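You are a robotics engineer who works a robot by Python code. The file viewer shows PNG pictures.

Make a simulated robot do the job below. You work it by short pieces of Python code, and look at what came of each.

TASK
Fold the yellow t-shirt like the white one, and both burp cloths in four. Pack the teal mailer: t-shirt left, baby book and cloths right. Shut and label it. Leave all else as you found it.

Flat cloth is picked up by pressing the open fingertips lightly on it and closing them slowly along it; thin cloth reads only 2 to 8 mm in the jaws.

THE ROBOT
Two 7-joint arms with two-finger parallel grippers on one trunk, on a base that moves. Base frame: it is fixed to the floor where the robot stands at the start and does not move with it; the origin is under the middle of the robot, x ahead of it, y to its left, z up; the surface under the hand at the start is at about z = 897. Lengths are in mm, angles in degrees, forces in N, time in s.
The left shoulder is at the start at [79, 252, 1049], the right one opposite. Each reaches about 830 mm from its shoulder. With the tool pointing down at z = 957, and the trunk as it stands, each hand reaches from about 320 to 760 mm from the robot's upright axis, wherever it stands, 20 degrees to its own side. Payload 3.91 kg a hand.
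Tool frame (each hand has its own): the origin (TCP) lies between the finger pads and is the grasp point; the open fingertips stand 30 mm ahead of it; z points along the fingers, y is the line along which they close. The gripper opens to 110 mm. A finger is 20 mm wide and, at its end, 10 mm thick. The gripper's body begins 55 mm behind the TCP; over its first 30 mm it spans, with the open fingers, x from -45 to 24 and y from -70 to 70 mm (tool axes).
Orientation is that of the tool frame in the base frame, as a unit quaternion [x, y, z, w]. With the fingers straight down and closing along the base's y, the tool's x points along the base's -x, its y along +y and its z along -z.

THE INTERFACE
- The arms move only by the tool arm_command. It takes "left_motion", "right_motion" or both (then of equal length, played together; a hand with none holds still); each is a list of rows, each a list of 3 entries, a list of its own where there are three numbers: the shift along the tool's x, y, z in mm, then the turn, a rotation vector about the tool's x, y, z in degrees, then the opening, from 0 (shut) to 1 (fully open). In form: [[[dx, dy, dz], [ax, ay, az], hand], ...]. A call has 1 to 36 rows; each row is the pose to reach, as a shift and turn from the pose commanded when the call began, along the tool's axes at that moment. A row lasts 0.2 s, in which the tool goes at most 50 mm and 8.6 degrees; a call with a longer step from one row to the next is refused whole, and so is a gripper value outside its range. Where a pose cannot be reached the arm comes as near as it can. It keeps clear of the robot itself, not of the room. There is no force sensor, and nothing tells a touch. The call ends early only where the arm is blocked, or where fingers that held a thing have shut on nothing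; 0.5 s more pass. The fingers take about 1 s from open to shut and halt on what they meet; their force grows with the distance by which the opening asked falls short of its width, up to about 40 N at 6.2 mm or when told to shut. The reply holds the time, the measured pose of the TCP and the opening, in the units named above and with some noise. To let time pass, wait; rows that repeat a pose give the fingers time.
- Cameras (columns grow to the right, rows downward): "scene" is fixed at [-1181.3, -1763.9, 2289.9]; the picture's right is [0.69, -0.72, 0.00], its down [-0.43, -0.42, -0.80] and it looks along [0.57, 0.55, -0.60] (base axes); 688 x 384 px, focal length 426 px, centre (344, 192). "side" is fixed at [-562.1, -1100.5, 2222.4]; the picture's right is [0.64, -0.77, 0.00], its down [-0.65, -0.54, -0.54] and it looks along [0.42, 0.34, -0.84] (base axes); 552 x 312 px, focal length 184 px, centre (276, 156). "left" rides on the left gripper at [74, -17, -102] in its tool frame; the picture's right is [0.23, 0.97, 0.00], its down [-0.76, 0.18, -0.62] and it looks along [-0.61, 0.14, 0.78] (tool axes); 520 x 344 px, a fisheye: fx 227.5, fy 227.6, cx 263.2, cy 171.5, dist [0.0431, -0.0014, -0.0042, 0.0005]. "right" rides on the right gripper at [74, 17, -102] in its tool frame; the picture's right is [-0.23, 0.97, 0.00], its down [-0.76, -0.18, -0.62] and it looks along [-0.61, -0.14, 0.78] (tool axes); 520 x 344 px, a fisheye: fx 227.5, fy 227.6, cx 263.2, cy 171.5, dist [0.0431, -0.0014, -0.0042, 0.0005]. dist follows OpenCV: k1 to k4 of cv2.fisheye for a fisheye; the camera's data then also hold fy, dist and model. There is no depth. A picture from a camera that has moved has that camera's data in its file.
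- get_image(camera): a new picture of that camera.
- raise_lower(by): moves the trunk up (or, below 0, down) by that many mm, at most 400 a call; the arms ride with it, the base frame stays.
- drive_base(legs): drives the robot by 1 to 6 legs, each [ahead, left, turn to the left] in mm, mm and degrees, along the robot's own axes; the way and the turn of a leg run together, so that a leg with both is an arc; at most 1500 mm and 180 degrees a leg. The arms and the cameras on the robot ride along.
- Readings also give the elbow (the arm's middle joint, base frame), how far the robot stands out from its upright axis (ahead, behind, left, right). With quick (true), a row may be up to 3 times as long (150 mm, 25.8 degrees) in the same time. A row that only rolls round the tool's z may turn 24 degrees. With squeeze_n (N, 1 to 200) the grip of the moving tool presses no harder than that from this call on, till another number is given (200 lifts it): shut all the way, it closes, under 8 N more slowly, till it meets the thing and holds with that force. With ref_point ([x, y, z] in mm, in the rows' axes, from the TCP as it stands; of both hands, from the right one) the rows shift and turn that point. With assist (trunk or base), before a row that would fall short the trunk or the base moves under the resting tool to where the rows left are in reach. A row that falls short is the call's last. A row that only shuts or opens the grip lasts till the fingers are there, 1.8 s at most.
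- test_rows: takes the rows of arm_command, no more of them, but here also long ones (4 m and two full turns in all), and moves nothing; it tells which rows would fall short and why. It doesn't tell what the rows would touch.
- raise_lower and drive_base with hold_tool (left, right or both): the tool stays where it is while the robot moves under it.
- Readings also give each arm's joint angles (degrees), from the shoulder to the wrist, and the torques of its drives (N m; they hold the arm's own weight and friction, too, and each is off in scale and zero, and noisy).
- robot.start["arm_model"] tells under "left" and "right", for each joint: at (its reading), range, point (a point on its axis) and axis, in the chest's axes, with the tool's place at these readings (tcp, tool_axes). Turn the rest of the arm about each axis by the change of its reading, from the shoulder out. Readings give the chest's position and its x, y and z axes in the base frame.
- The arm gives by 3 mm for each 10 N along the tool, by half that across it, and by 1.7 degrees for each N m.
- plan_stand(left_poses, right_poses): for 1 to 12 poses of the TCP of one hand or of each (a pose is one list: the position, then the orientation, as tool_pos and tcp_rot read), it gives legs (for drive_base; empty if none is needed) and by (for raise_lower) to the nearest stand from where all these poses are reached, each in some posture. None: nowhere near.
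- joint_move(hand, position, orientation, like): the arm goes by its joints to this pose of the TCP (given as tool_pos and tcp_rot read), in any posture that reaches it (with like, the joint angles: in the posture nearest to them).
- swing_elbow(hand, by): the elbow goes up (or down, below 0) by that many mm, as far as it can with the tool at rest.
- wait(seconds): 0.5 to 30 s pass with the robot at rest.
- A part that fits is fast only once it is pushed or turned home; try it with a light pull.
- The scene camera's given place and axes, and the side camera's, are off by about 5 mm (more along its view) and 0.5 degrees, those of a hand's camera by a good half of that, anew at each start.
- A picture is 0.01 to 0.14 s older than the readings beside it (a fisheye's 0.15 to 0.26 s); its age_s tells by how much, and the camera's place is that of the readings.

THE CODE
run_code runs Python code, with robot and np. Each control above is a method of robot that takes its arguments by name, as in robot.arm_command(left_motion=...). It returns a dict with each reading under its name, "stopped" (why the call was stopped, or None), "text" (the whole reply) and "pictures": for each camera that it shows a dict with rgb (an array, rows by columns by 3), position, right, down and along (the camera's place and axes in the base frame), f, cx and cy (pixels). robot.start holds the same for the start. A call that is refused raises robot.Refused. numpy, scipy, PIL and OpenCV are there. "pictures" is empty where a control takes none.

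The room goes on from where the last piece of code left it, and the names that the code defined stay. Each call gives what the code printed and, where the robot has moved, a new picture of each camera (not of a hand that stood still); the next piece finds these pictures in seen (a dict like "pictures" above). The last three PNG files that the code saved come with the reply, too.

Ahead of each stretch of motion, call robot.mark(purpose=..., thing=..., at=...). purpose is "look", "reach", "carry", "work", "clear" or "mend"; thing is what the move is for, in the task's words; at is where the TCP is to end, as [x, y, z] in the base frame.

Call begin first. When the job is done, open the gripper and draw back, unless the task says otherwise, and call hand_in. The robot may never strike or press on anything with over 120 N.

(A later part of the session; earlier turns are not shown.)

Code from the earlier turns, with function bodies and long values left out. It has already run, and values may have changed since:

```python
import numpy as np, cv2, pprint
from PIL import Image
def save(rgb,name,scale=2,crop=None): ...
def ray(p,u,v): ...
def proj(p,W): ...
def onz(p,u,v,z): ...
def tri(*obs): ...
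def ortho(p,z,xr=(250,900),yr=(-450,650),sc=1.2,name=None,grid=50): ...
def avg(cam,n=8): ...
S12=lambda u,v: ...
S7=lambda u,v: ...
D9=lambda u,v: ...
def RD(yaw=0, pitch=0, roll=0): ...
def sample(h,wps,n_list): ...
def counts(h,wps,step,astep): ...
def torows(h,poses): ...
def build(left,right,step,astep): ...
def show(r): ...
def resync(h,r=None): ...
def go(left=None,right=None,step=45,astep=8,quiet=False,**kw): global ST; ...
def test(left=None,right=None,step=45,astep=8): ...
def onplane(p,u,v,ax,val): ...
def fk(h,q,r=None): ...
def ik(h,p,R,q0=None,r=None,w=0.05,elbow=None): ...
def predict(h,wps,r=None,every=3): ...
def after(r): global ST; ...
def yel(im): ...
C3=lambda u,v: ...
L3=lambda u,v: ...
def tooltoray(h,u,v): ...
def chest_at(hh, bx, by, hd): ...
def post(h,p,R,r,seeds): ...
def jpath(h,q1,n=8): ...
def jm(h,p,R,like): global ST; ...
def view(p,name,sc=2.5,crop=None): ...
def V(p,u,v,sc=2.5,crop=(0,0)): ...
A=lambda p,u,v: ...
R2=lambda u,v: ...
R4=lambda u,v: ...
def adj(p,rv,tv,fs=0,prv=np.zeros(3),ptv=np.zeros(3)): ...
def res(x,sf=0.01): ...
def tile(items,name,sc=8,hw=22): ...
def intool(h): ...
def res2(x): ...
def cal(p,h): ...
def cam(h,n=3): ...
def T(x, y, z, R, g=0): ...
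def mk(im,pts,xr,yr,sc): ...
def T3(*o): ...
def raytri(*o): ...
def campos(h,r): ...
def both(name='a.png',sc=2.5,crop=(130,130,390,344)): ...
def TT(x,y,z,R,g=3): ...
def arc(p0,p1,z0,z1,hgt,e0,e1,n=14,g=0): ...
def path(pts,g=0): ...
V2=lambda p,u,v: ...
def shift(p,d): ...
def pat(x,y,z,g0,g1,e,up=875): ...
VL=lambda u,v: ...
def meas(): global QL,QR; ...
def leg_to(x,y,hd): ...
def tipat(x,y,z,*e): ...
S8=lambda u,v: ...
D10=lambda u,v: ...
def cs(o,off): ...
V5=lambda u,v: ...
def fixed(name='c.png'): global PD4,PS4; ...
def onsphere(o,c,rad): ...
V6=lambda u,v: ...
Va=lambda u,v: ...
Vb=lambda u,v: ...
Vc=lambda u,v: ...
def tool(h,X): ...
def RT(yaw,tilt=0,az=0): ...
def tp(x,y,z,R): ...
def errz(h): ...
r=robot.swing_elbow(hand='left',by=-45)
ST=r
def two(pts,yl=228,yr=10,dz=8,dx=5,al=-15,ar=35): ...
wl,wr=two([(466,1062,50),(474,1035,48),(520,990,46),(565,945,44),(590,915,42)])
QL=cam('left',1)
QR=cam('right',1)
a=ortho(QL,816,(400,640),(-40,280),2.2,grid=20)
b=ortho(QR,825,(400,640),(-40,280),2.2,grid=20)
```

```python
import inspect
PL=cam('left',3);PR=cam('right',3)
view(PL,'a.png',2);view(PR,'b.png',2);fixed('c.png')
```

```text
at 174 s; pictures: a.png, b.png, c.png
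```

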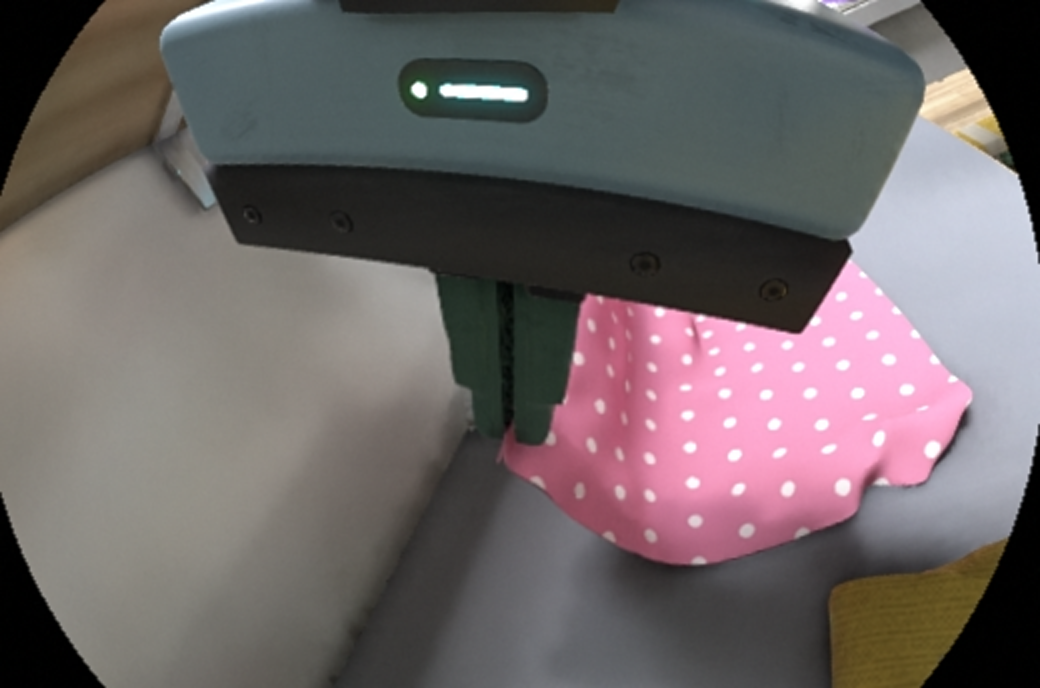

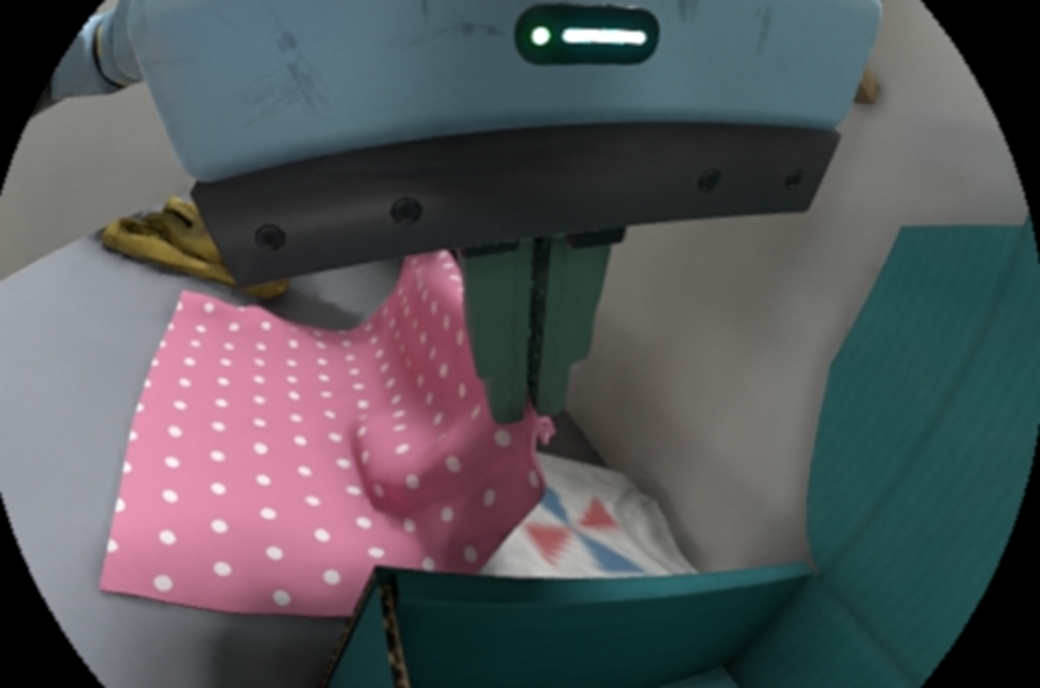

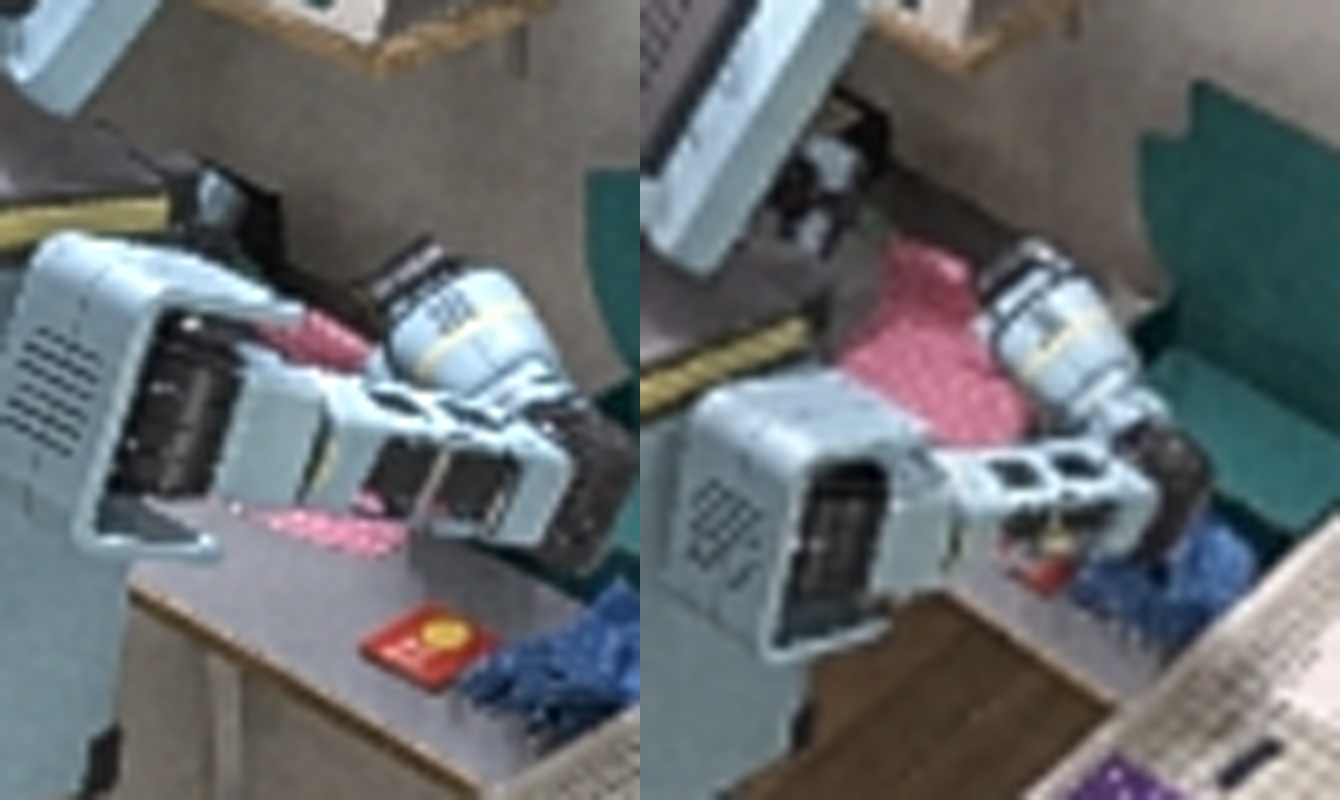

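```python
a=ortho(PL,817,(380,700),(-80,320),1.8,None,50);b=ortho(PR,826,(380,700),(-80,320),1.8,None,50)
Image.fromarray(np.hstack([a,b])).save('a.png')
for p,pts,z in[(PR,[(102,588),(182,292),(345,616),(255,308)],827),(PL,[(970,397),(922,483),(852,258),(700,562)],818)]:
    for u,v in pts: print(onz(*V(p,u,v,2),z).round())
```

```text
[478. -22. 827.]
[442. 211. 827.]
[563. -15. 827.]
[498. 225. 827.]
[433. 195. 818.]
[465. 226. 818.]
[451.  68. 818.]
[558. 240. 818.]
at 174 s; pictures: a.png
```

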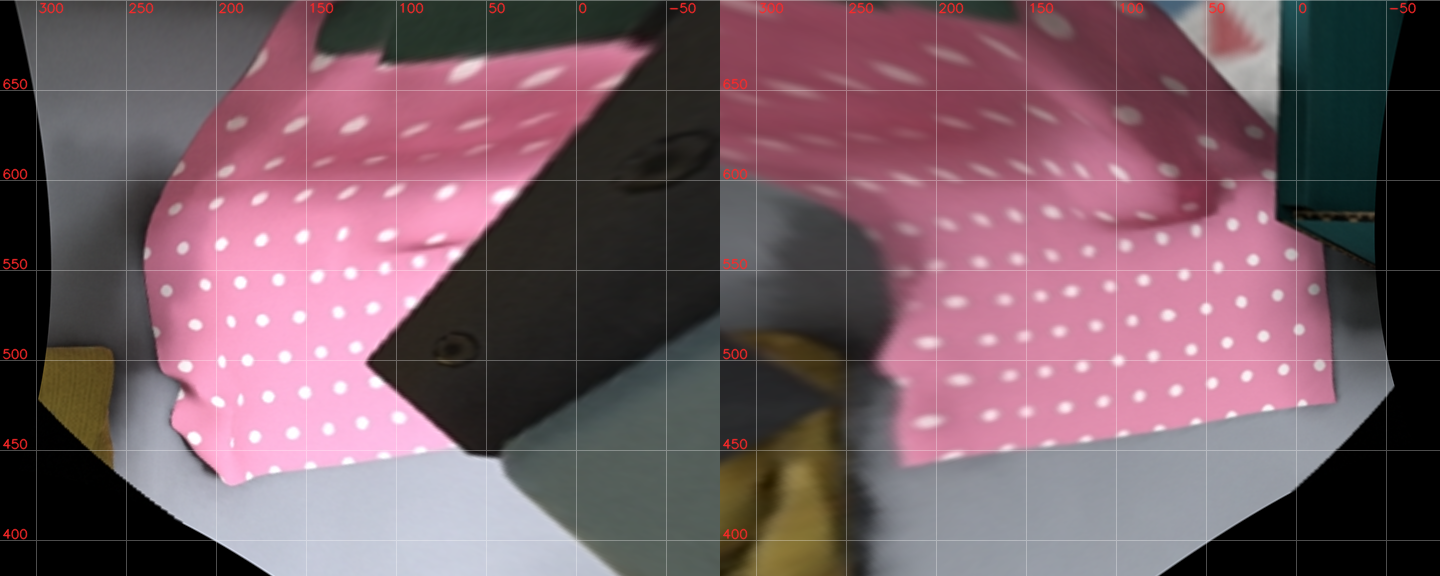

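```python
wl=[(*tp(555,224,902,RT(-88,42,-13)),0),(*tp(520,220,880,RT(-85,42,-10)),0),(*tp(487,216,852,RT(-82,42,-7)),0)]
wr=[(*tp(572,7,910,RT(92,42,33)),0),(*tp(548,3,888,RT(95,42,30)),0),(*tp(522,-1,860,RT(98,42,28)),0)]
wl2=[(*tp(462,213,829,RT(-82,42,-7)),0)];wr2=[(*tp(502,-4,837,RT(98,42,28)),0)]
predict('left',wl+wl2,every=1);predict('right',wr+wr2,every=1);test(wl+wl2,wr+wr2)
```

```text
0 [535. 229. 924.] err 0.0 0.0 [28, 20, -10, 114, 21, -80, -70] elbow [146. 336. 928.] wrist [ 412.  257. 1065.]
1 [500. 223. 902.] err 0.0 0.0 [20, 19, -10, 119, 16, -78, -66] elbow [107. 330. 916.] wrist [ 375.  246. 1043.]
2 [467. 218. 874.] err 0.0 0.0 [13, 18, -10, 122, 10, -74, -63] elbow [ 65. 322. 908.] wrist [ 341.  234. 1015.]
3 [442. 215. 851.] err 0.0 0.0 [7, 18, -10, 123, 8, -70, -63] elbow [ 33. 321. 908.] wrist [316. 231. 992.]
0 [555.  -4. 932.] err 0.0 0.0 [76, 19, -80, 95, 33, -61, -12] elbow [ 334. -360. 1076.] wrist [ 449.  -73. 1074.]
1 [531.  -7. 910.] err 0.0 0.0 [74, 20, -83, 99, 27, -63, -10] elbow [ 326. -364. 1064.] wrist [ 421.  -71. 1052.]
2 [504. -10. 882.] err 0.0 0.0 [71, 21, -86, 102, 21, -64, -9] elbow [ 316. -368. 1050.] wrist [ 392.  -70. 1024.]
3 [484. -13. 859.] err 0.0 0.0 [68, 22, -88, 103, 17, -64, -6] elbow [ 304. -372. 1036.] wrist [ 372.  -73. 1001.]
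4 rows: every row is in reach
at 174 s; pictures: scene, side
```

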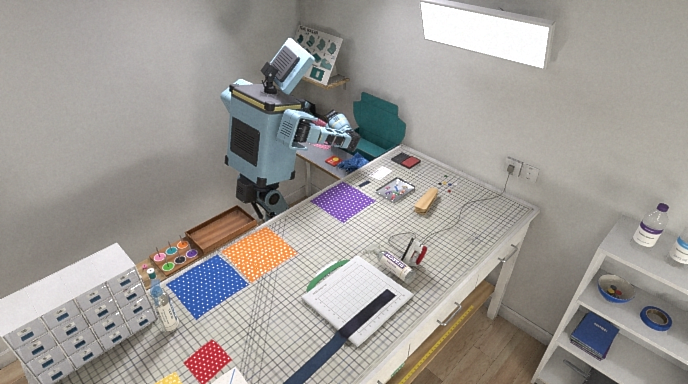

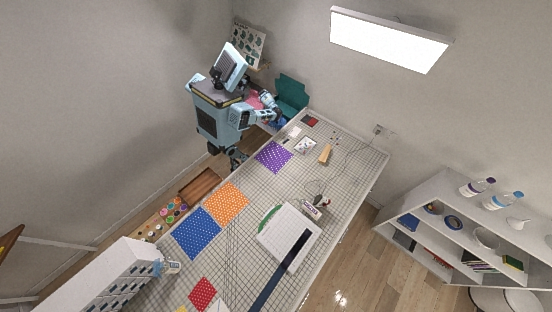

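```python
robot.mark(purpose='work',thing='pink burp cloth',at=[442,215,851])
go(wl,wr,step=30)
PL=cam('left',3);PR=cam('right',3)
view(PL,'a.png',2);view(PR,'b.png',2)
```

```text
left [466.8, 217.6, 873.3] err [-0.3 -0.8 -1. ] ang 0.3 grip 2.2 elbow [64.1, 321.9, 908.9] q [13, 18, -10, 122, 10, -74, -63]
right [504.2, -11.4, 880.6] err [-0.1 -1.  -1.7] ang 0.2 grip 2.2 elbow [316.0, -369.1, 1050.9] q [71, 21, -87, 102, 21, -64, -8]
t 175.5 stopped None chest [28.1, -26.2, 1233.5] out [510.0, 280.0, 410.0, 400.0]
at 176 s; pictures: scene, right, left, side, a.png, b.png
```

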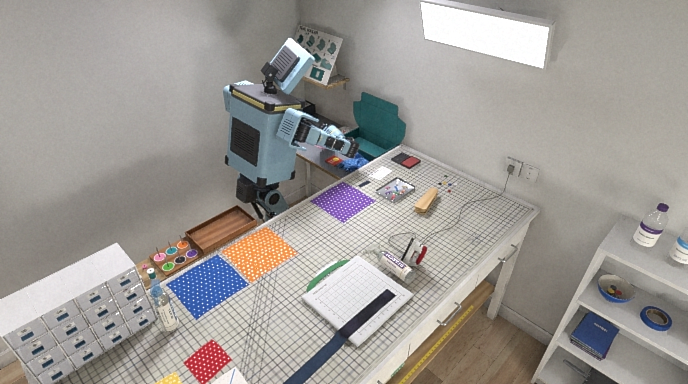

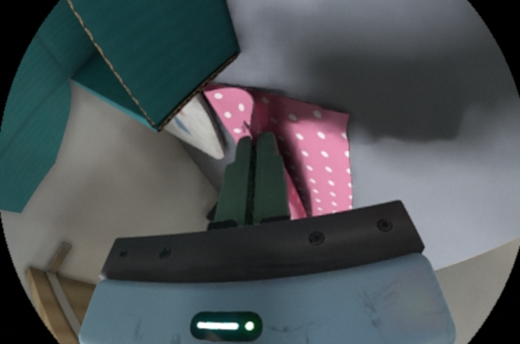

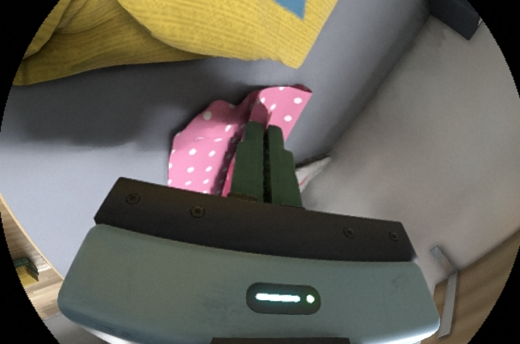

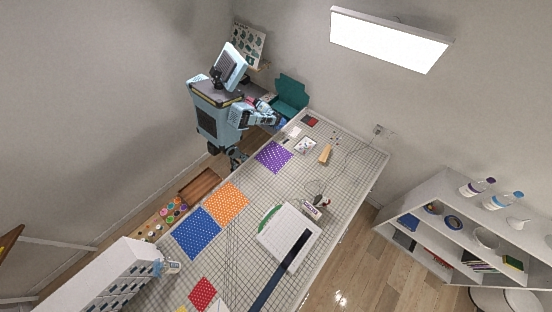

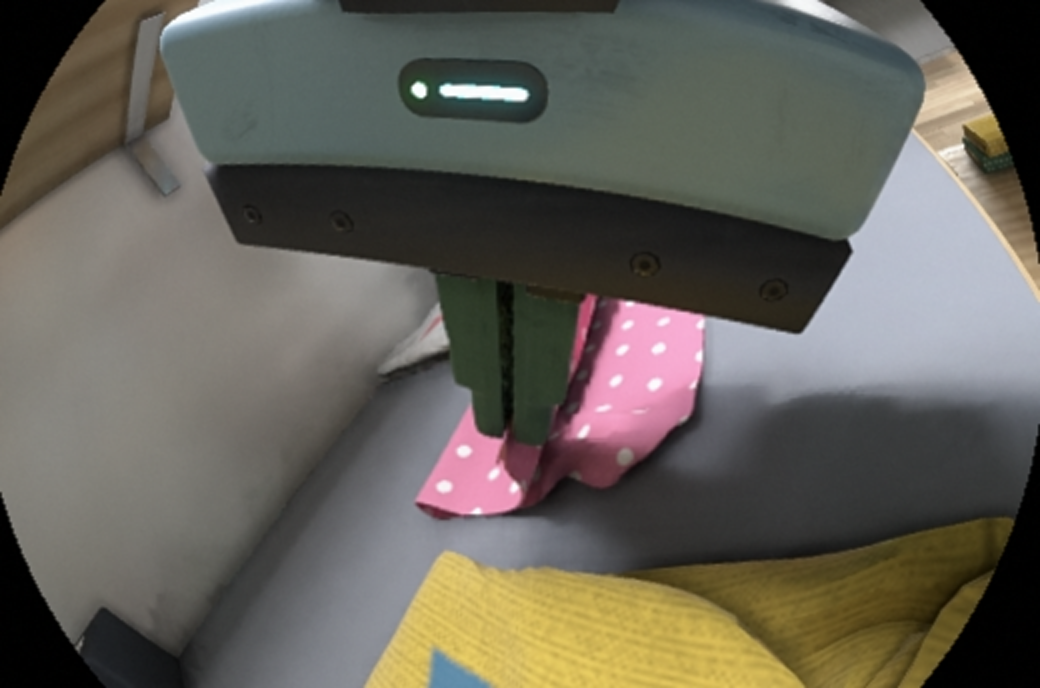

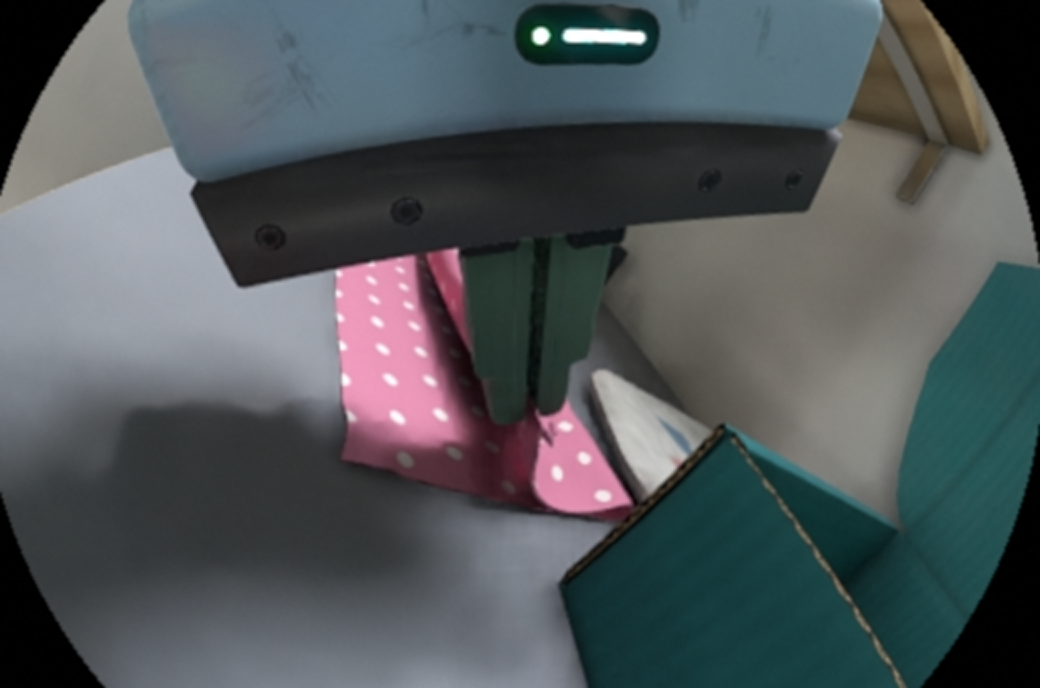

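```python
a=ortho(PL,819,(380,700),(-80,320),1.8,None,50);b=ortho(PR,828,(380,700),(-80,320),1.8,None,50)
Image.fromarray(np.hstack([a,b])).save('a.png')
for p,pts,z in[(PR,[(343,459),(632,515),(570,405),(338,270)],828),(PL,[(418,503),(472,408),(690,418),(612,487)],820)]:
    for u,v in pts: print(onz(*V(p,u,v,2),z).round())
view(PL,'b.png',5,(190,130,370,280));view(PR,'c.png',5,(160,130,340,280))
```

```text
[477. -24. 828.]
[608. -10. 828.]
[598.  64. 828.]
[460.  92. 828.]
[566. 235. 820.]
[568. 173. 820.]
[438. 201. 820.]
[461. 226. 820.]
at 176 s; pictures: a.png, b.png, c.png
```

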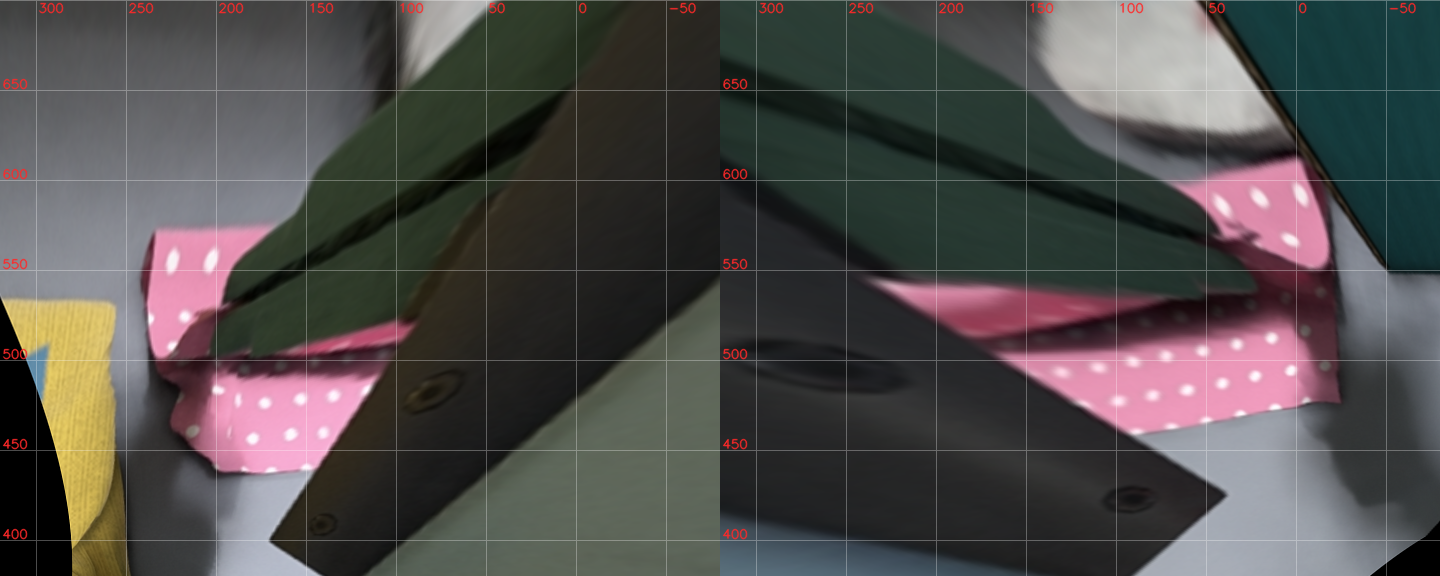

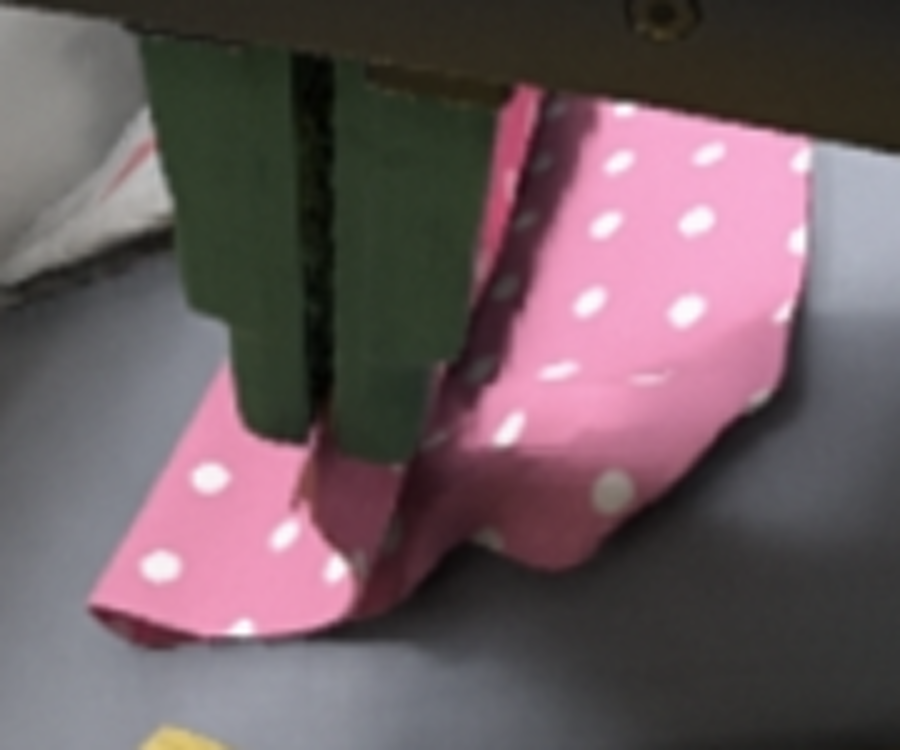

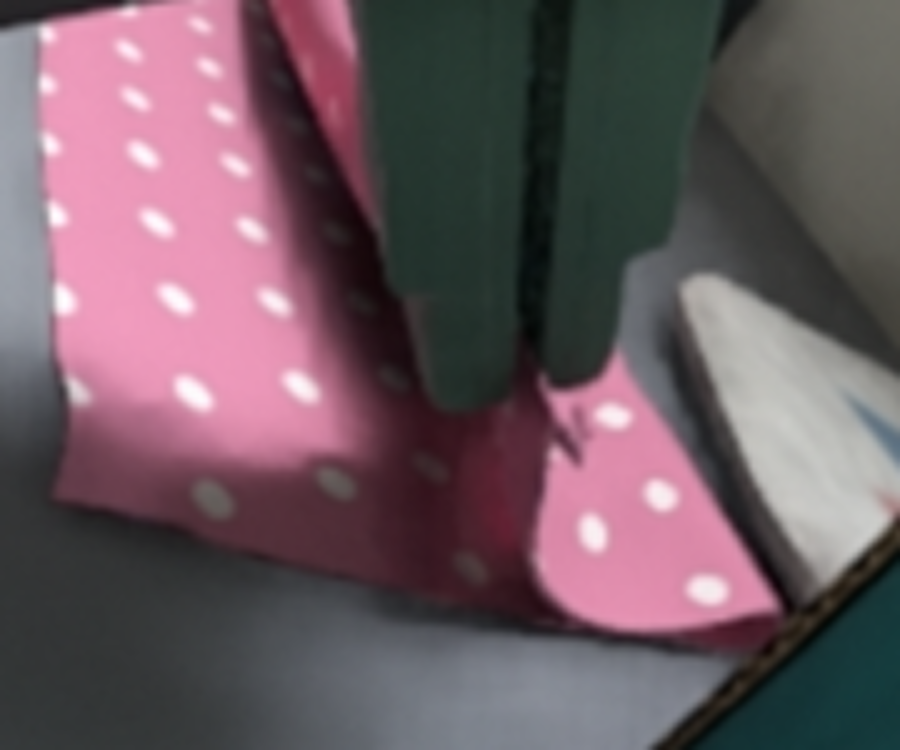

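```python
wl2=[(*tp(464,212,831,RT(-82,32,-7)),0,4)];wr2=[(*tp(503,-4,837,RT(98,32,22)),0,4)]
predict('left',wl2,every=4);predict('right',wr2,every=4)
go(wl2,wr2)
PL=cam('left',3);PR=cam('right',3)
view(PL,'b.png',5,(170,130,370,290));view(PR,'c.png',5,(160,130,360,290))
a=ortho(PL,820,(380,650),(-80,320),1.8,None,50);b=ortho(PR,829,(380,650),(-80,320),1.8,None,50)
Image.fromarray(np.hstack([a,b])).save('a.png')
```

```text
0 [462. 217. 870.] err 0.0 0.0 [13, 18, -11, 122, 11, -77, -63] elbow [ 67. 322. 909.] wrist [ 342.  232. 1016.]
3 [448. 214. 856.] err 0.0 0.0 [15, 18, -12, 121, 12, -85, -62] elbow [ 75. 320. 909.] wrist [ 348.  226. 1018.]
0 [500. -10. 877.] err 0.0 0.0 [72, 20, -87, 101, 24, -66, -9] elbow [ 319. -363. 1053.] wrist [ 392.  -65. 1024.]
3 [488. -10. 862.] err 0.0 0.0 [73, 17, -88, 98, 30, -72, -11] elbow [ 325. -347. 1055.] wrist [ 395.  -48. 1024.]
left [448.3, 213.6, 855.3] err [ 0.1 -0.3 -1.1] ang 0.1 grip 2.2 elbow [74.0, 316.9, 908.0] q [14, 17, -11, 121, 11, -85, -63]
right [488.0, -10.3, 861.3] err [-0.3 -0.3 -1.1] ang 0.3 grip 2.2 elbow [325.0, -347.0, 1053.9] q [73, 17, -88, 98, 30, -72, -11]
t 176.9 stopped None chest [28.2, -26.2, 1233.3] out [490.0, 280.0, 410.0, 380.0]
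at 177 s; pictures: scene, right, left, side, b.png, c.png, a.png
```

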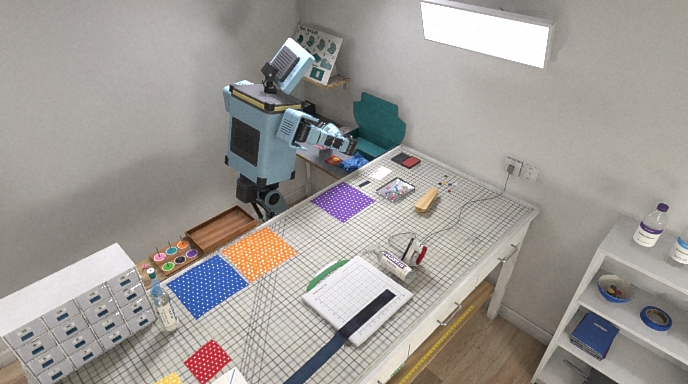

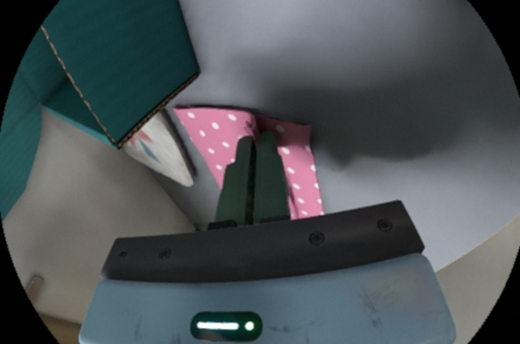

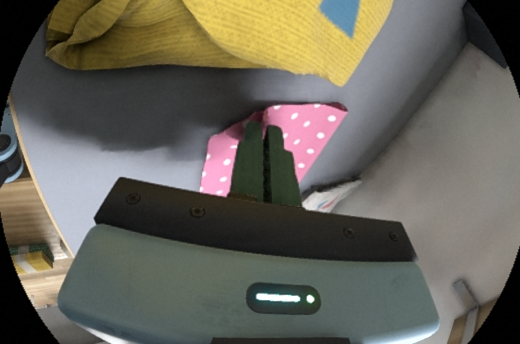

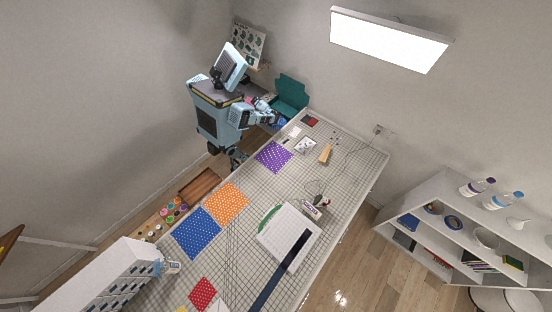

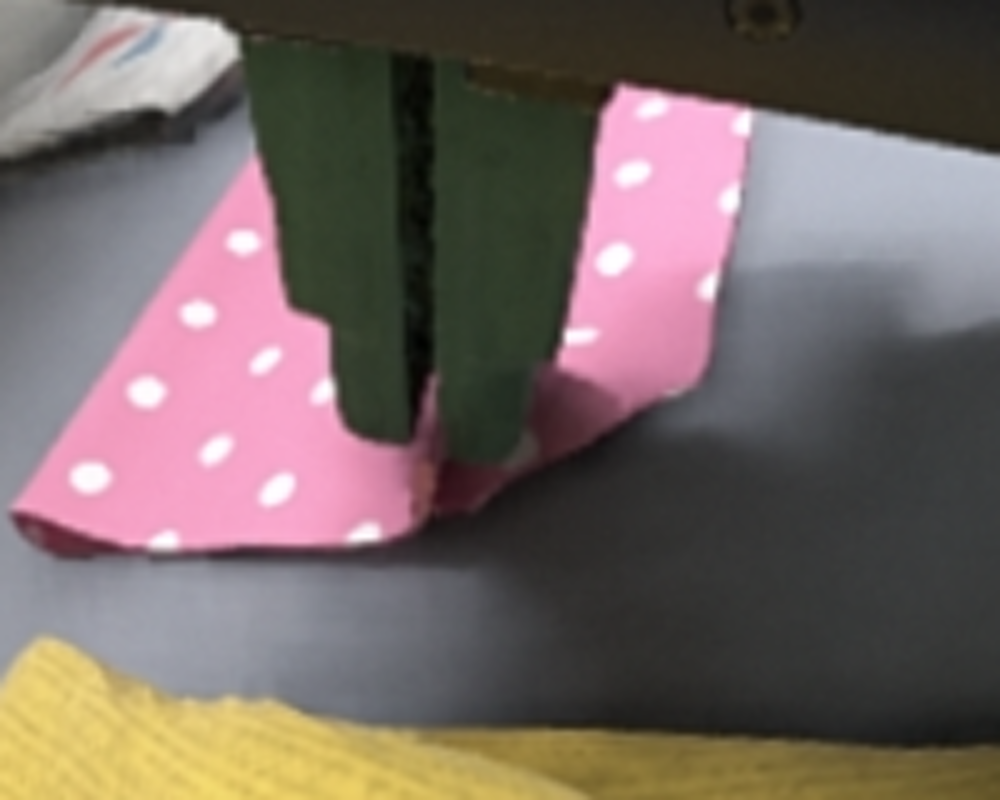

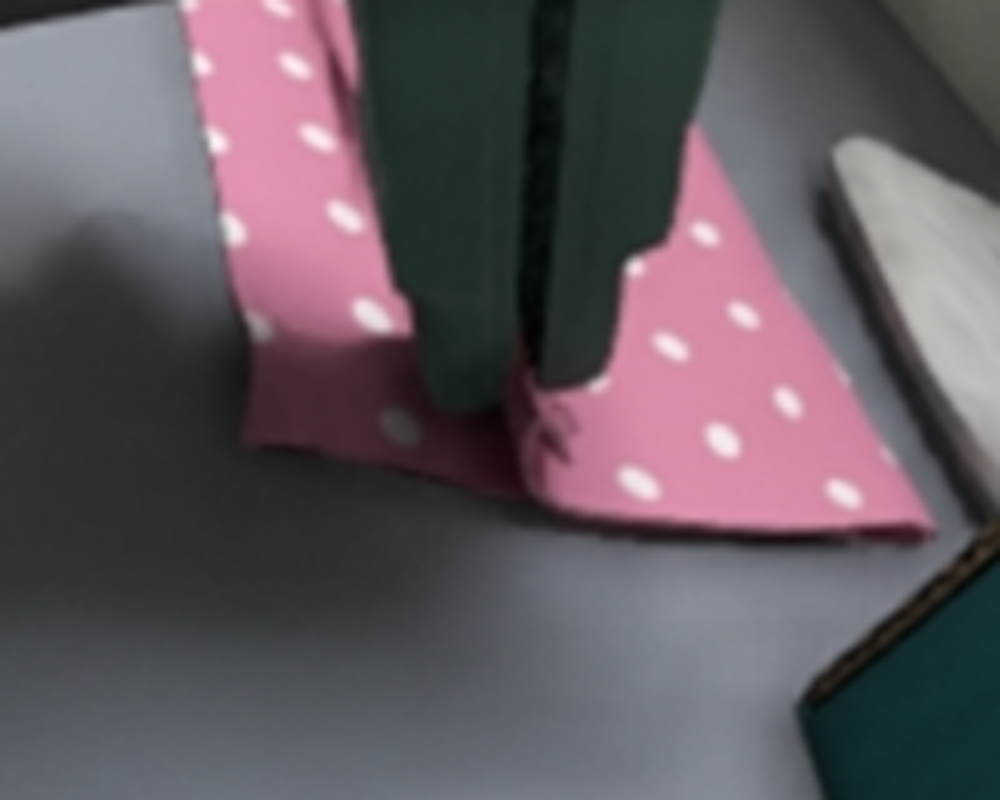

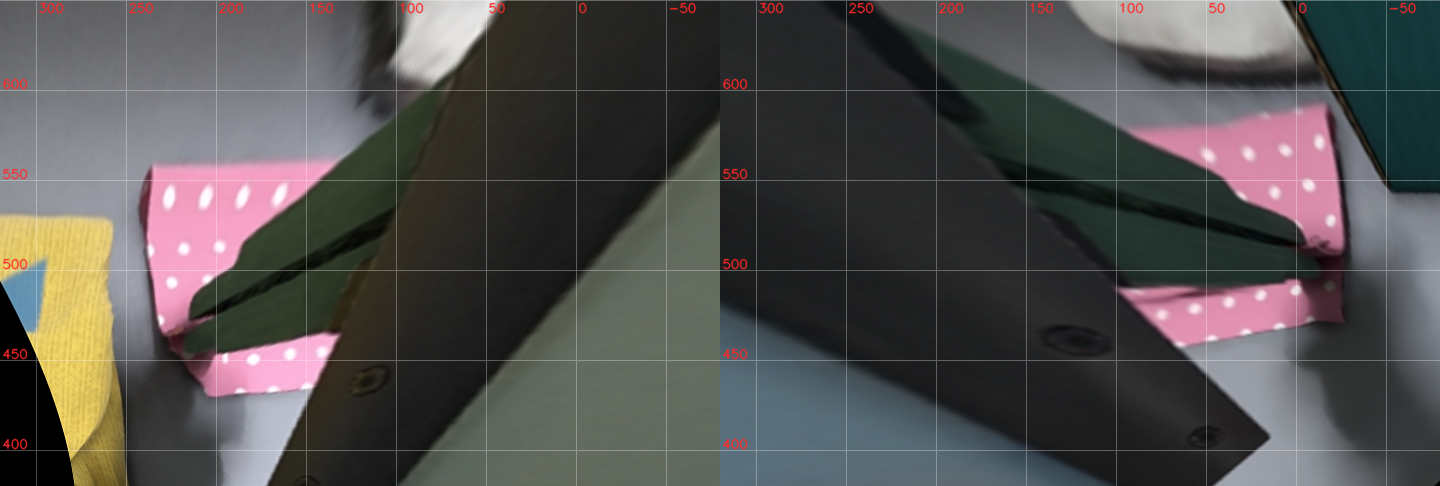

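```python
robot.mark(purpose='clear',thing='pink burp cloth',at=[440,205,925])
RL=RT(-82,14,-7);RR=RT(98,12,20)
wl=[(T(461,212,826,RL,18),RL,18,4),(T(436,209,825,RL,18),RL,18,4),(T(432,208,845,RL,18),RL,22,2),(*tp(455,205,900,RT(-82,25,-10)),28,2)]
wr=[(T(500,-4,832,RR,18),RR,18,4),(T(472,-8,831,RR,18),RR,18,4),(T(470,-8,852,RR,18),RR,22,2),(*tp(490,-5,905,RT(85,15,30)),28,2)]
predict('left',wl,every=4);predict('right',wr,every=4)
go(wl,wr)
PL=cam('left',3);PR=cam('right',3)
view(PL,'b.png',3,(120,100,420,330));view(PR,'c.png',3,(120,100,420,330))
a=ortho(PL,820,(380,650),(-80,320),1.8,None,50);b=ortho(PR,829,(380,650),(-80,320),1.8,None,50)
Image.fromarray(np.hstack([a,b])).save('a.png')
```

```text
0 [450. 214. 857.] err 0.0 0.0 [18, 17, -12, 120, 13, -91, -63] elbow [ 91. 316. 909.] wrist [ 362.  224. 1025.]
4 [448. 212. 858.] err 0.0 0.0 [25, 15, -13, 114, 16, -106, -63] elbow [135. 307. 916.] wrist [ 402.  218. 1042.]
8 [427. 209. 867.] err 0.0 0.0 [23, 16, -13, 119, 16, -108, -62] elbow [121. 309. 913.] wrist [ 381.  215. 1051.]
11 [443. 207. 927.] err 0.0 0.0 [25, 16, -10, 127, 17, -107, -61] elbow [132. 310. 916.] wrist [ 363.  221. 1099.]
0 [490.  -9. 863.] err 0.0 0.0 [74, 15, -87, 96, 36, -74, -14] elbow [ 330. -338. 1060.] wrist [ 410.  -41. 1032.]
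4 [487.  -7. 863.] err 0.0 0.0 [76, 10, -84, 86, 52, -81, -23] elbow [ 342. -309. 1072.] wrist [ 450.  -21. 1049.]
8 [465. -10. 873.] err 0.0 0.0 [76, 12, -84, 92, 52, -84, -19] elbow [ 340. -319. 1072.] wrist [ 428.  -24. 1059.]
11 [483.  -9. 934.] err 0.0 0.0 [79, 13, -77, 95, 54, -88, -8] elbow [ 347. -326. 1088.] wrist [ 441.  -33. 1118.]
left [441.8, 206.7, 926.4] err [-0.7 -0.5 -0.8] ang 0.2 grip 27.9 elbow [130.9, 312.1, 916.0] q [25, 16, -11, 127, 17, -107, -61]
right [483.0, -9.3, 932.8] err [-0.3 -0.4 -1.2] ang 0.4 grip 28.6 elbow [348.0, -328.0, 1089.3] q [79, 14, -78, 95, 54, -87, -8]
t 179.7 stopped None chest [28.3, -26.0, 1233.2] out [510.0, 280.0, 400.0, 360.0]
at 180 s; pictures: scene, right, left, side, b.png, c.png, a.png
```

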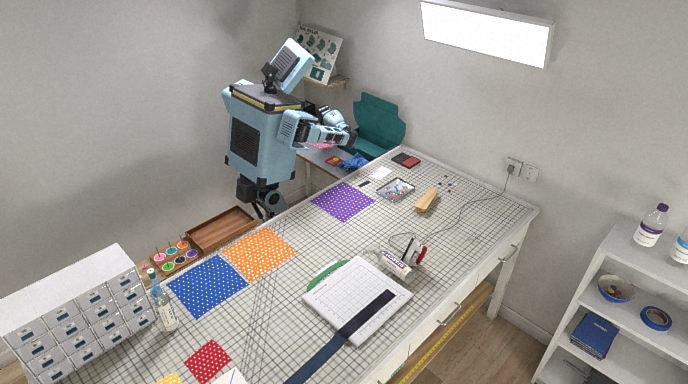

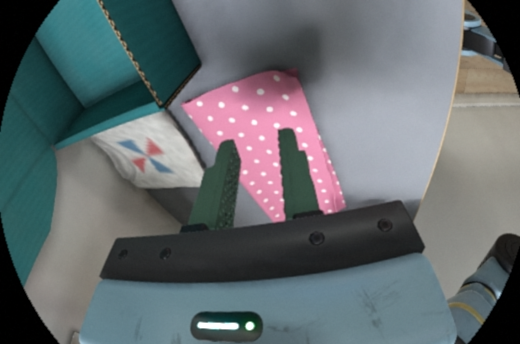

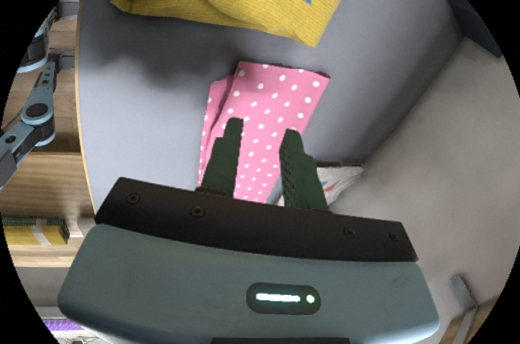

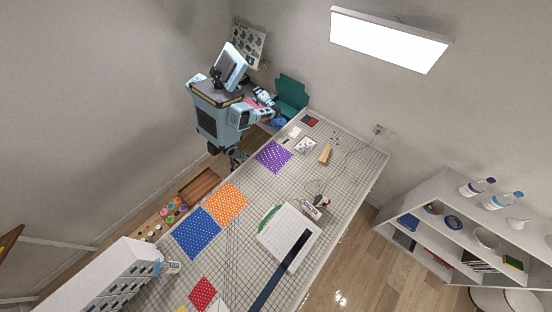

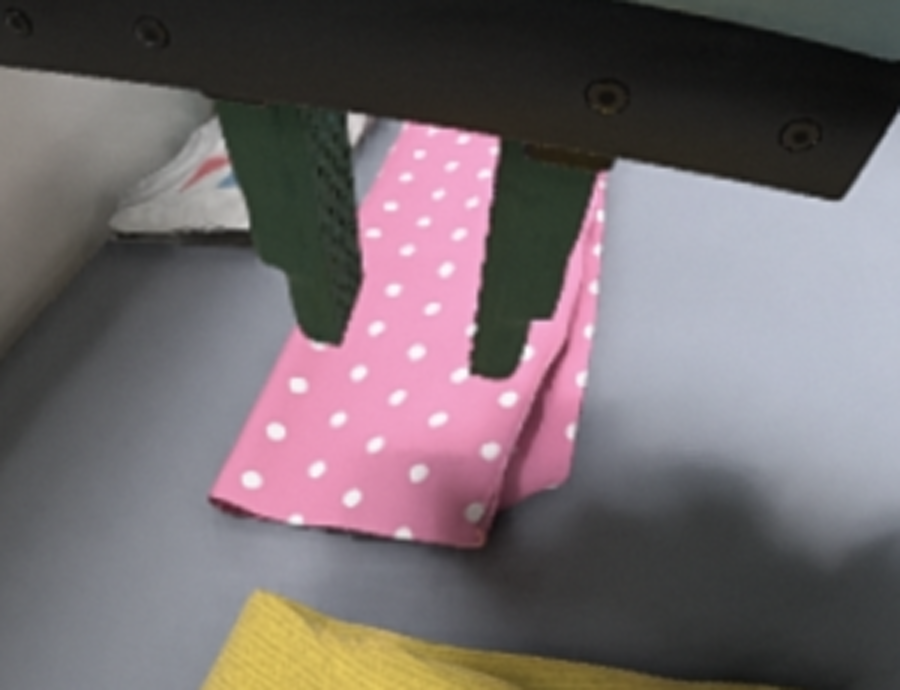

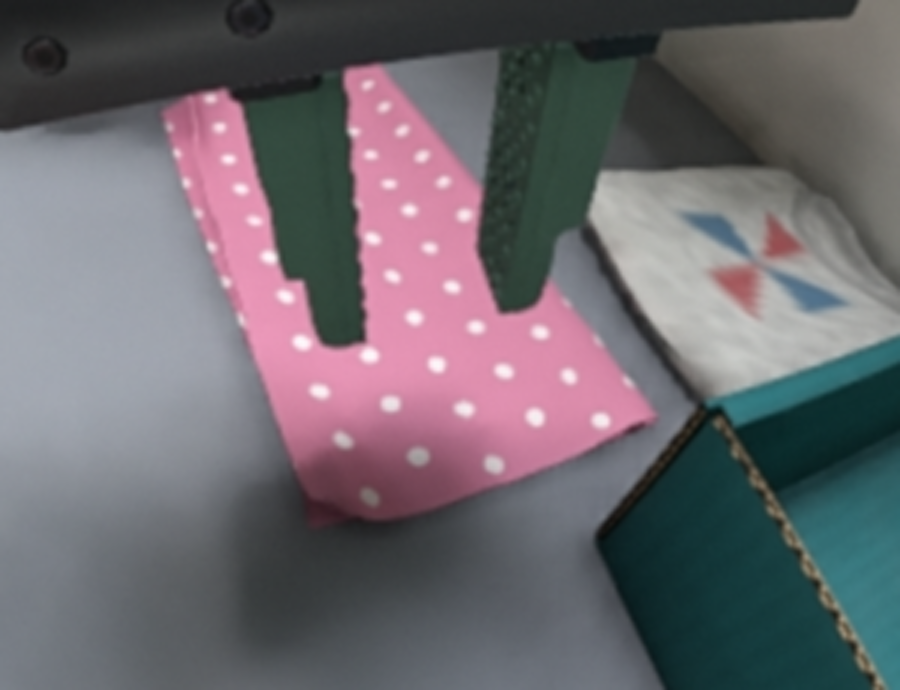

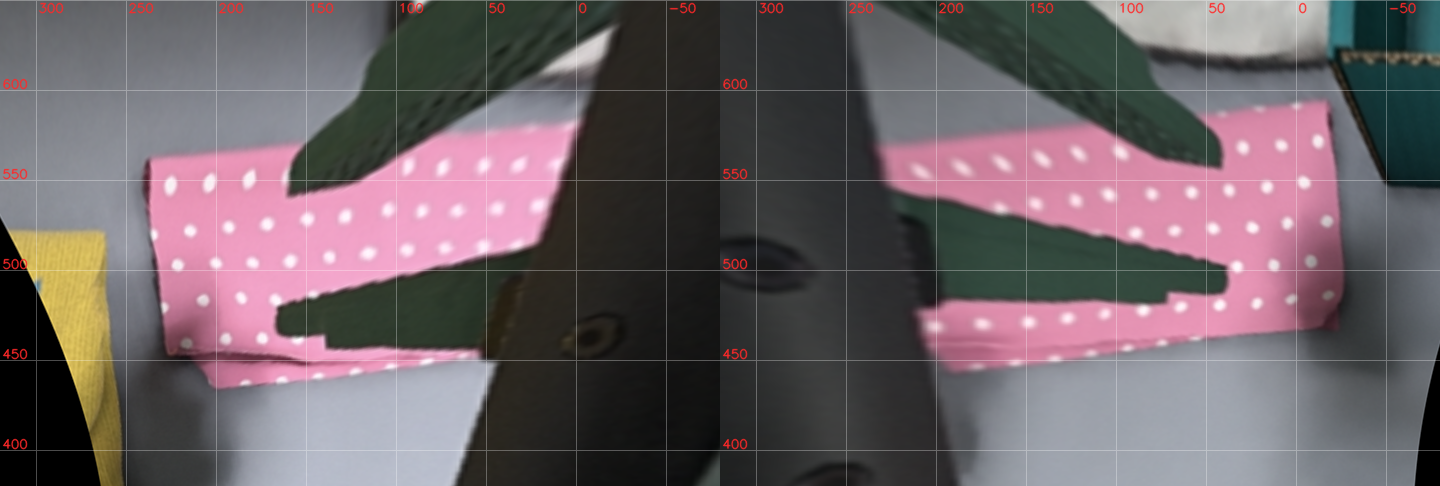

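```python
for yaw in (7,-173):
    print('yaw',yaw)
    w=[(*tp(500,100,900,RT((yaw-82)/2,18,-10)),36),(*tp(512,0,870,RT(yaw,12,7)),36),(*tp(512,0,820,RT(yaw,12,7)),36),(*tp(505,50,890,RT(yaw,15,-20)),0),(*tp(498,120,915,RT(yaw,28,-55)),0),(*tp(490,205,830,RT(yaw,35,-65)),0)]
    predict('left',w,every=3)
print('right')
w=[(*tp(470,-130,950,RT(45,20,15)),30),(*tp(450,-270,960,RT(5,22,0)),30)]
predict('right',w,every=2)
```

```text
yaw 7
0 [451. 190. 927.] err 0.0 0.0 [27, 12, -12, 125, 13, -109, -55] elbow [145. 288. 914.] wrist [ 375.  202. 1101.]
3 [475. 137. 928.] err 0.0 0.0 [32, 0, -14, 116, 2, -113, -37] elbow [174. 217. 919.] wrist [ 409.  146. 1106.]
6 [493.  85. 924.] err 0.0 0.0 [35, -11, -14, 107, -9, -112, -18] elbow [188. 153. 934.] wrist [ 438.   91. 1105.]
9 [501.  33. 909.] err 0.0 0.0 [37, -21, -14, 97, -20, -109, 3] elbow [188. 100. 952.] wrist [ 454.   32. 1093.]
12 [506.  -1. 874.] err 0.0 0.0 [38, -21, -17, 87, -18, -104, 24] elbow [194.  97. 957.] wrist [ 467.   -6. 1060.]
15 [498.  53. 919.] err 0.0 0.0 [36, -18, -12, 102, -12, -111, 18] elbow [190. 119. 946.] wrist [ 451.   69. 1102.]
18 [490. 132. 941.] err 0.0 0.0 [35, -6, 1, 112, 18, -114, 17] elbow [189. 189. 928.] wrist [ 439.  205. 1109.]
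21 [483. 221. 855.] err 0.0 0.0 [29, 0, 16, 101, 32, -105, 2] elbow [156. 236. 912.] wrist [ 437.  319. 1010.]
yaw -173
0 [451. 190. 927.] err 0.0 0.0 [28, 16, -15, 124, 18, -108, -65] elbow [149. 313. 922.] wrist [ 375.  204. 1101.]
3 [475. 137. 928.] err 0.0 0.0 [38, 16, -26, 116, 20, -109, -78] elbow [199. 303. 940.] wrist [ 410.  150. 1106.]
6 [493.  85. 924.] err 0.0 0.0 [47, 13, -37, 107, 23, -109, -92] elbow [242. 283. 963.] wrist [ 439.   94. 1106.]
9 [501.  33. 909.] err 0.0 0.0 [54, 9, -46, 97, 26, -107, -108] elbow [273. 257. 983.] wrist [ 457.   35. 1094.]
12 [506.  -1. 874.] err 0.0 0.0 [57, 5, -53, 87, 26, -102, -120] elbow [284. 234. 992.] wrist [ 467.   -5. 1060.]
15 [498.  53. 919.] err 0.0 0.0 [54, 15, -46, 102, 33, -103, -121] elbow [271. 292. 988.] wrist [ 452.   70. 1102.]
18 [490. 132. 941.] err 0.0 0.0 [44, 28, -29, 112, 50, -92, -130] elbow [215. 371. 977.] wrist [ 439.  205. 1109.]
21 [483. 221. 855.] err 0.0 0.0 [30, 36, -18, 101, 63, -77, -152] elbow [145. 412. 968.] wrist [ 437.  319. 1010.]
right
0 [479. -34. 943.] err 0.0 0.0 [78, 18, -76, 101, 53, -89, 0] elbow [ 342. -351. 1088.] wrist [ 432.  -58. 1125.]
2 [469. -83. 961.] err 0.0 0.0 [76, 25, -72, 111, 51, -93, 15] elbow [ 325. -395. 1083.] wrist [ 414. -105. 1141.]
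4 [ 460. -133.  978.] err 0.0 0.0 [73, 33, -67, 119, 51, -96, 29] elbow [ 305. -434. 1083.] wrist [ 397. -149. 1157.]
6 [ 452. -188.  982.] err 0.0 0.0 [69, 41, -62, 124, 50, -97, 41] elbow [ 274. -476. 1082.] wrist [ 384. -198. 1159.]
8 [ 443. -243.  986.] err 0.0 0.0 [65, 50, -57, 128, 51, -96, 52] elbow [ 239. -515. 1089.] wrist [ 373. -246. 1162.]
9 [ 439. -270.  988.] err 0.0 0.0 [63, 54, -54, 130, 51, -95, 58] elbow [ 220. -532. 1096.] wrist [ 368. -270. 1164.]
at 180 s; pictures: none, as the robot has not moved
```

```python
show(ST)
wl=[(*tp(485,110,905,RT(-40,20,-10)),36),(*tp(505,5,885,RT(7,16,7)),36)]
wr=[(*tp(480,-130,950,RT(50,20,15)),30),(*tp(470,-270,960,RT(10,25,0)),30)]
predict('left',wl,every=3);predict('right',wr,every=3);test(wl,wr)
```

```text
left [441.8, 206.7, 926.4] err [-0.7 -0.5 -0.8] ang 0.2 grip 27.9 elbow [130.9, 312.1, 916.0] q [25, 16, -11, 127, 17, -107, -61]
right [483.0, -9.3, 932.8] err [-0.3 -0.4 -1.2] ang 0.4 grip 28.6 elbow [348.0, -328.0, 1089.3] q [79, 14, -78, 95, 54, -87, -8]
t 179.7 stopped None chest [28.3, -26.0, 1233.2] out [510.0, 280.0, 400.0, 360.0]
0 [448. 191. 928.] err 0.0 0.0 [26, 12, -12, 125, 14, -109, -55] elbow [142. 290. 914.] wrist [ 371.  204. 1101.]
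3 [464. 144. 931.] err 0.0 0.0 [30, 1, -14, 120, 3, -113, -38] elbow [164. 224. 915.] wrist [ 395.  154. 1108.]
6 [479.  94. 930.] err 0.0 0.0 [33, -10, -15, 112, -8, -113, -20] elbow [174. 161. 926.] wrist [ 415.  102. 1109.]
9 [489.  40. 920.] err 0.0 0.0 [34, -20, -16, 103, -21, -109, 2] elbow [174. 103. 944.] wrist [ 432.   38. 1101.]
11 [497.   4. 914.] err 0.0 0.0 [37, -22, -19, 95, -21, -108, 23] elbow [187.  92. 955.] wrist [ 445.   -2. 1096.]
0 [481. -34. 943.] err 0.0 0.0 [78, 18, -76, 100, 53, -89, -1] elbow [ 343. -350. 1089.] wrist [ 434.  -58. 1125.]
3 [ 473. -108.  969.] err 0.0 0.0 [76, 29, -70, 113, 52, -93, 17] elbow [ 318. -414. 1087.] wrist [ 414. -127. 1149.]
6 [ 465. -188.  982.] err 0.0 0.0 [70, 41, -63, 122, 50, -94, 35] elbow [ 277. -476. 1087.] wrist [ 394. -199. 1158.]
9 [ 457. -270.  987.] err 0.0 0.0 [64, 54, -56, 128, 49, -92, 52] elbow [ 224. -531. 1099.] wrist [ 377. -270. 1159.]
12 rows: every row is in reach
at 180 s; pictures: scene, side
```

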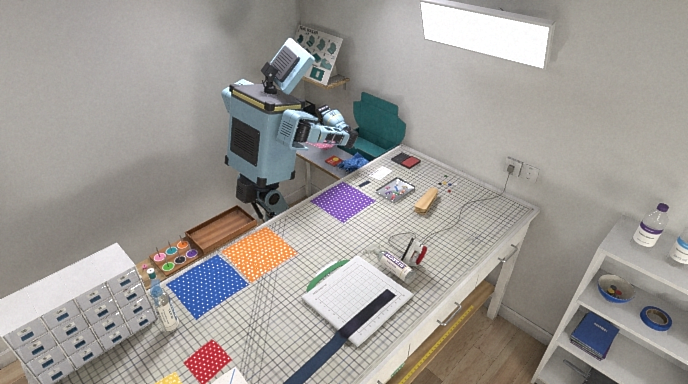

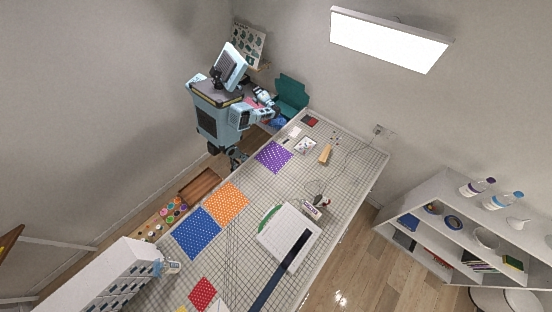

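```python
robot.mark(purpose='reach',thing='pink burp cloth',at=[500,-5,848])
wl=[(*tp(488,110,905,RT(-40,24,-10)),36),(*tp(508,5,880,RT(7,22,7)),36)]
wr=[(*tp(480,-130,950,RT(50,20,15)),30),(*tp(470,-270,960,RT(10,25,0)),30)]
go(wl,wr)
PL=cam('left',3);PR=cam('right',3)
view(PL,'b.png',2);view(PR,'c.png',2)
a=ortho(PL,818,(400,650),(-120,280),2.6,'a.png',50)
```

```text
left [497.0, 3.6, 906.5] err [ 0.2 -0.  -1.3] ang 0.2 grip 34.9 elbow [327.0, 285.1, 1055.1] q [72, 15, -75, 97, 37, -95, 80]
right [457.3, -269.9, 986.4] err [-0.   0.1 -0.8] ang 0.1 grip 28.6 elbow [224.1, -532.0, 1103.0] q [65, 54, -57, 128, 49, -91, 53]
t 184.9 stopped None chest [28.2, -25.6, 1233.6] out [500.0, 280.0, 370.0, 580.0]
at 185 s; pictures: scene, right, left, side, b.png, c.png, a.png
```

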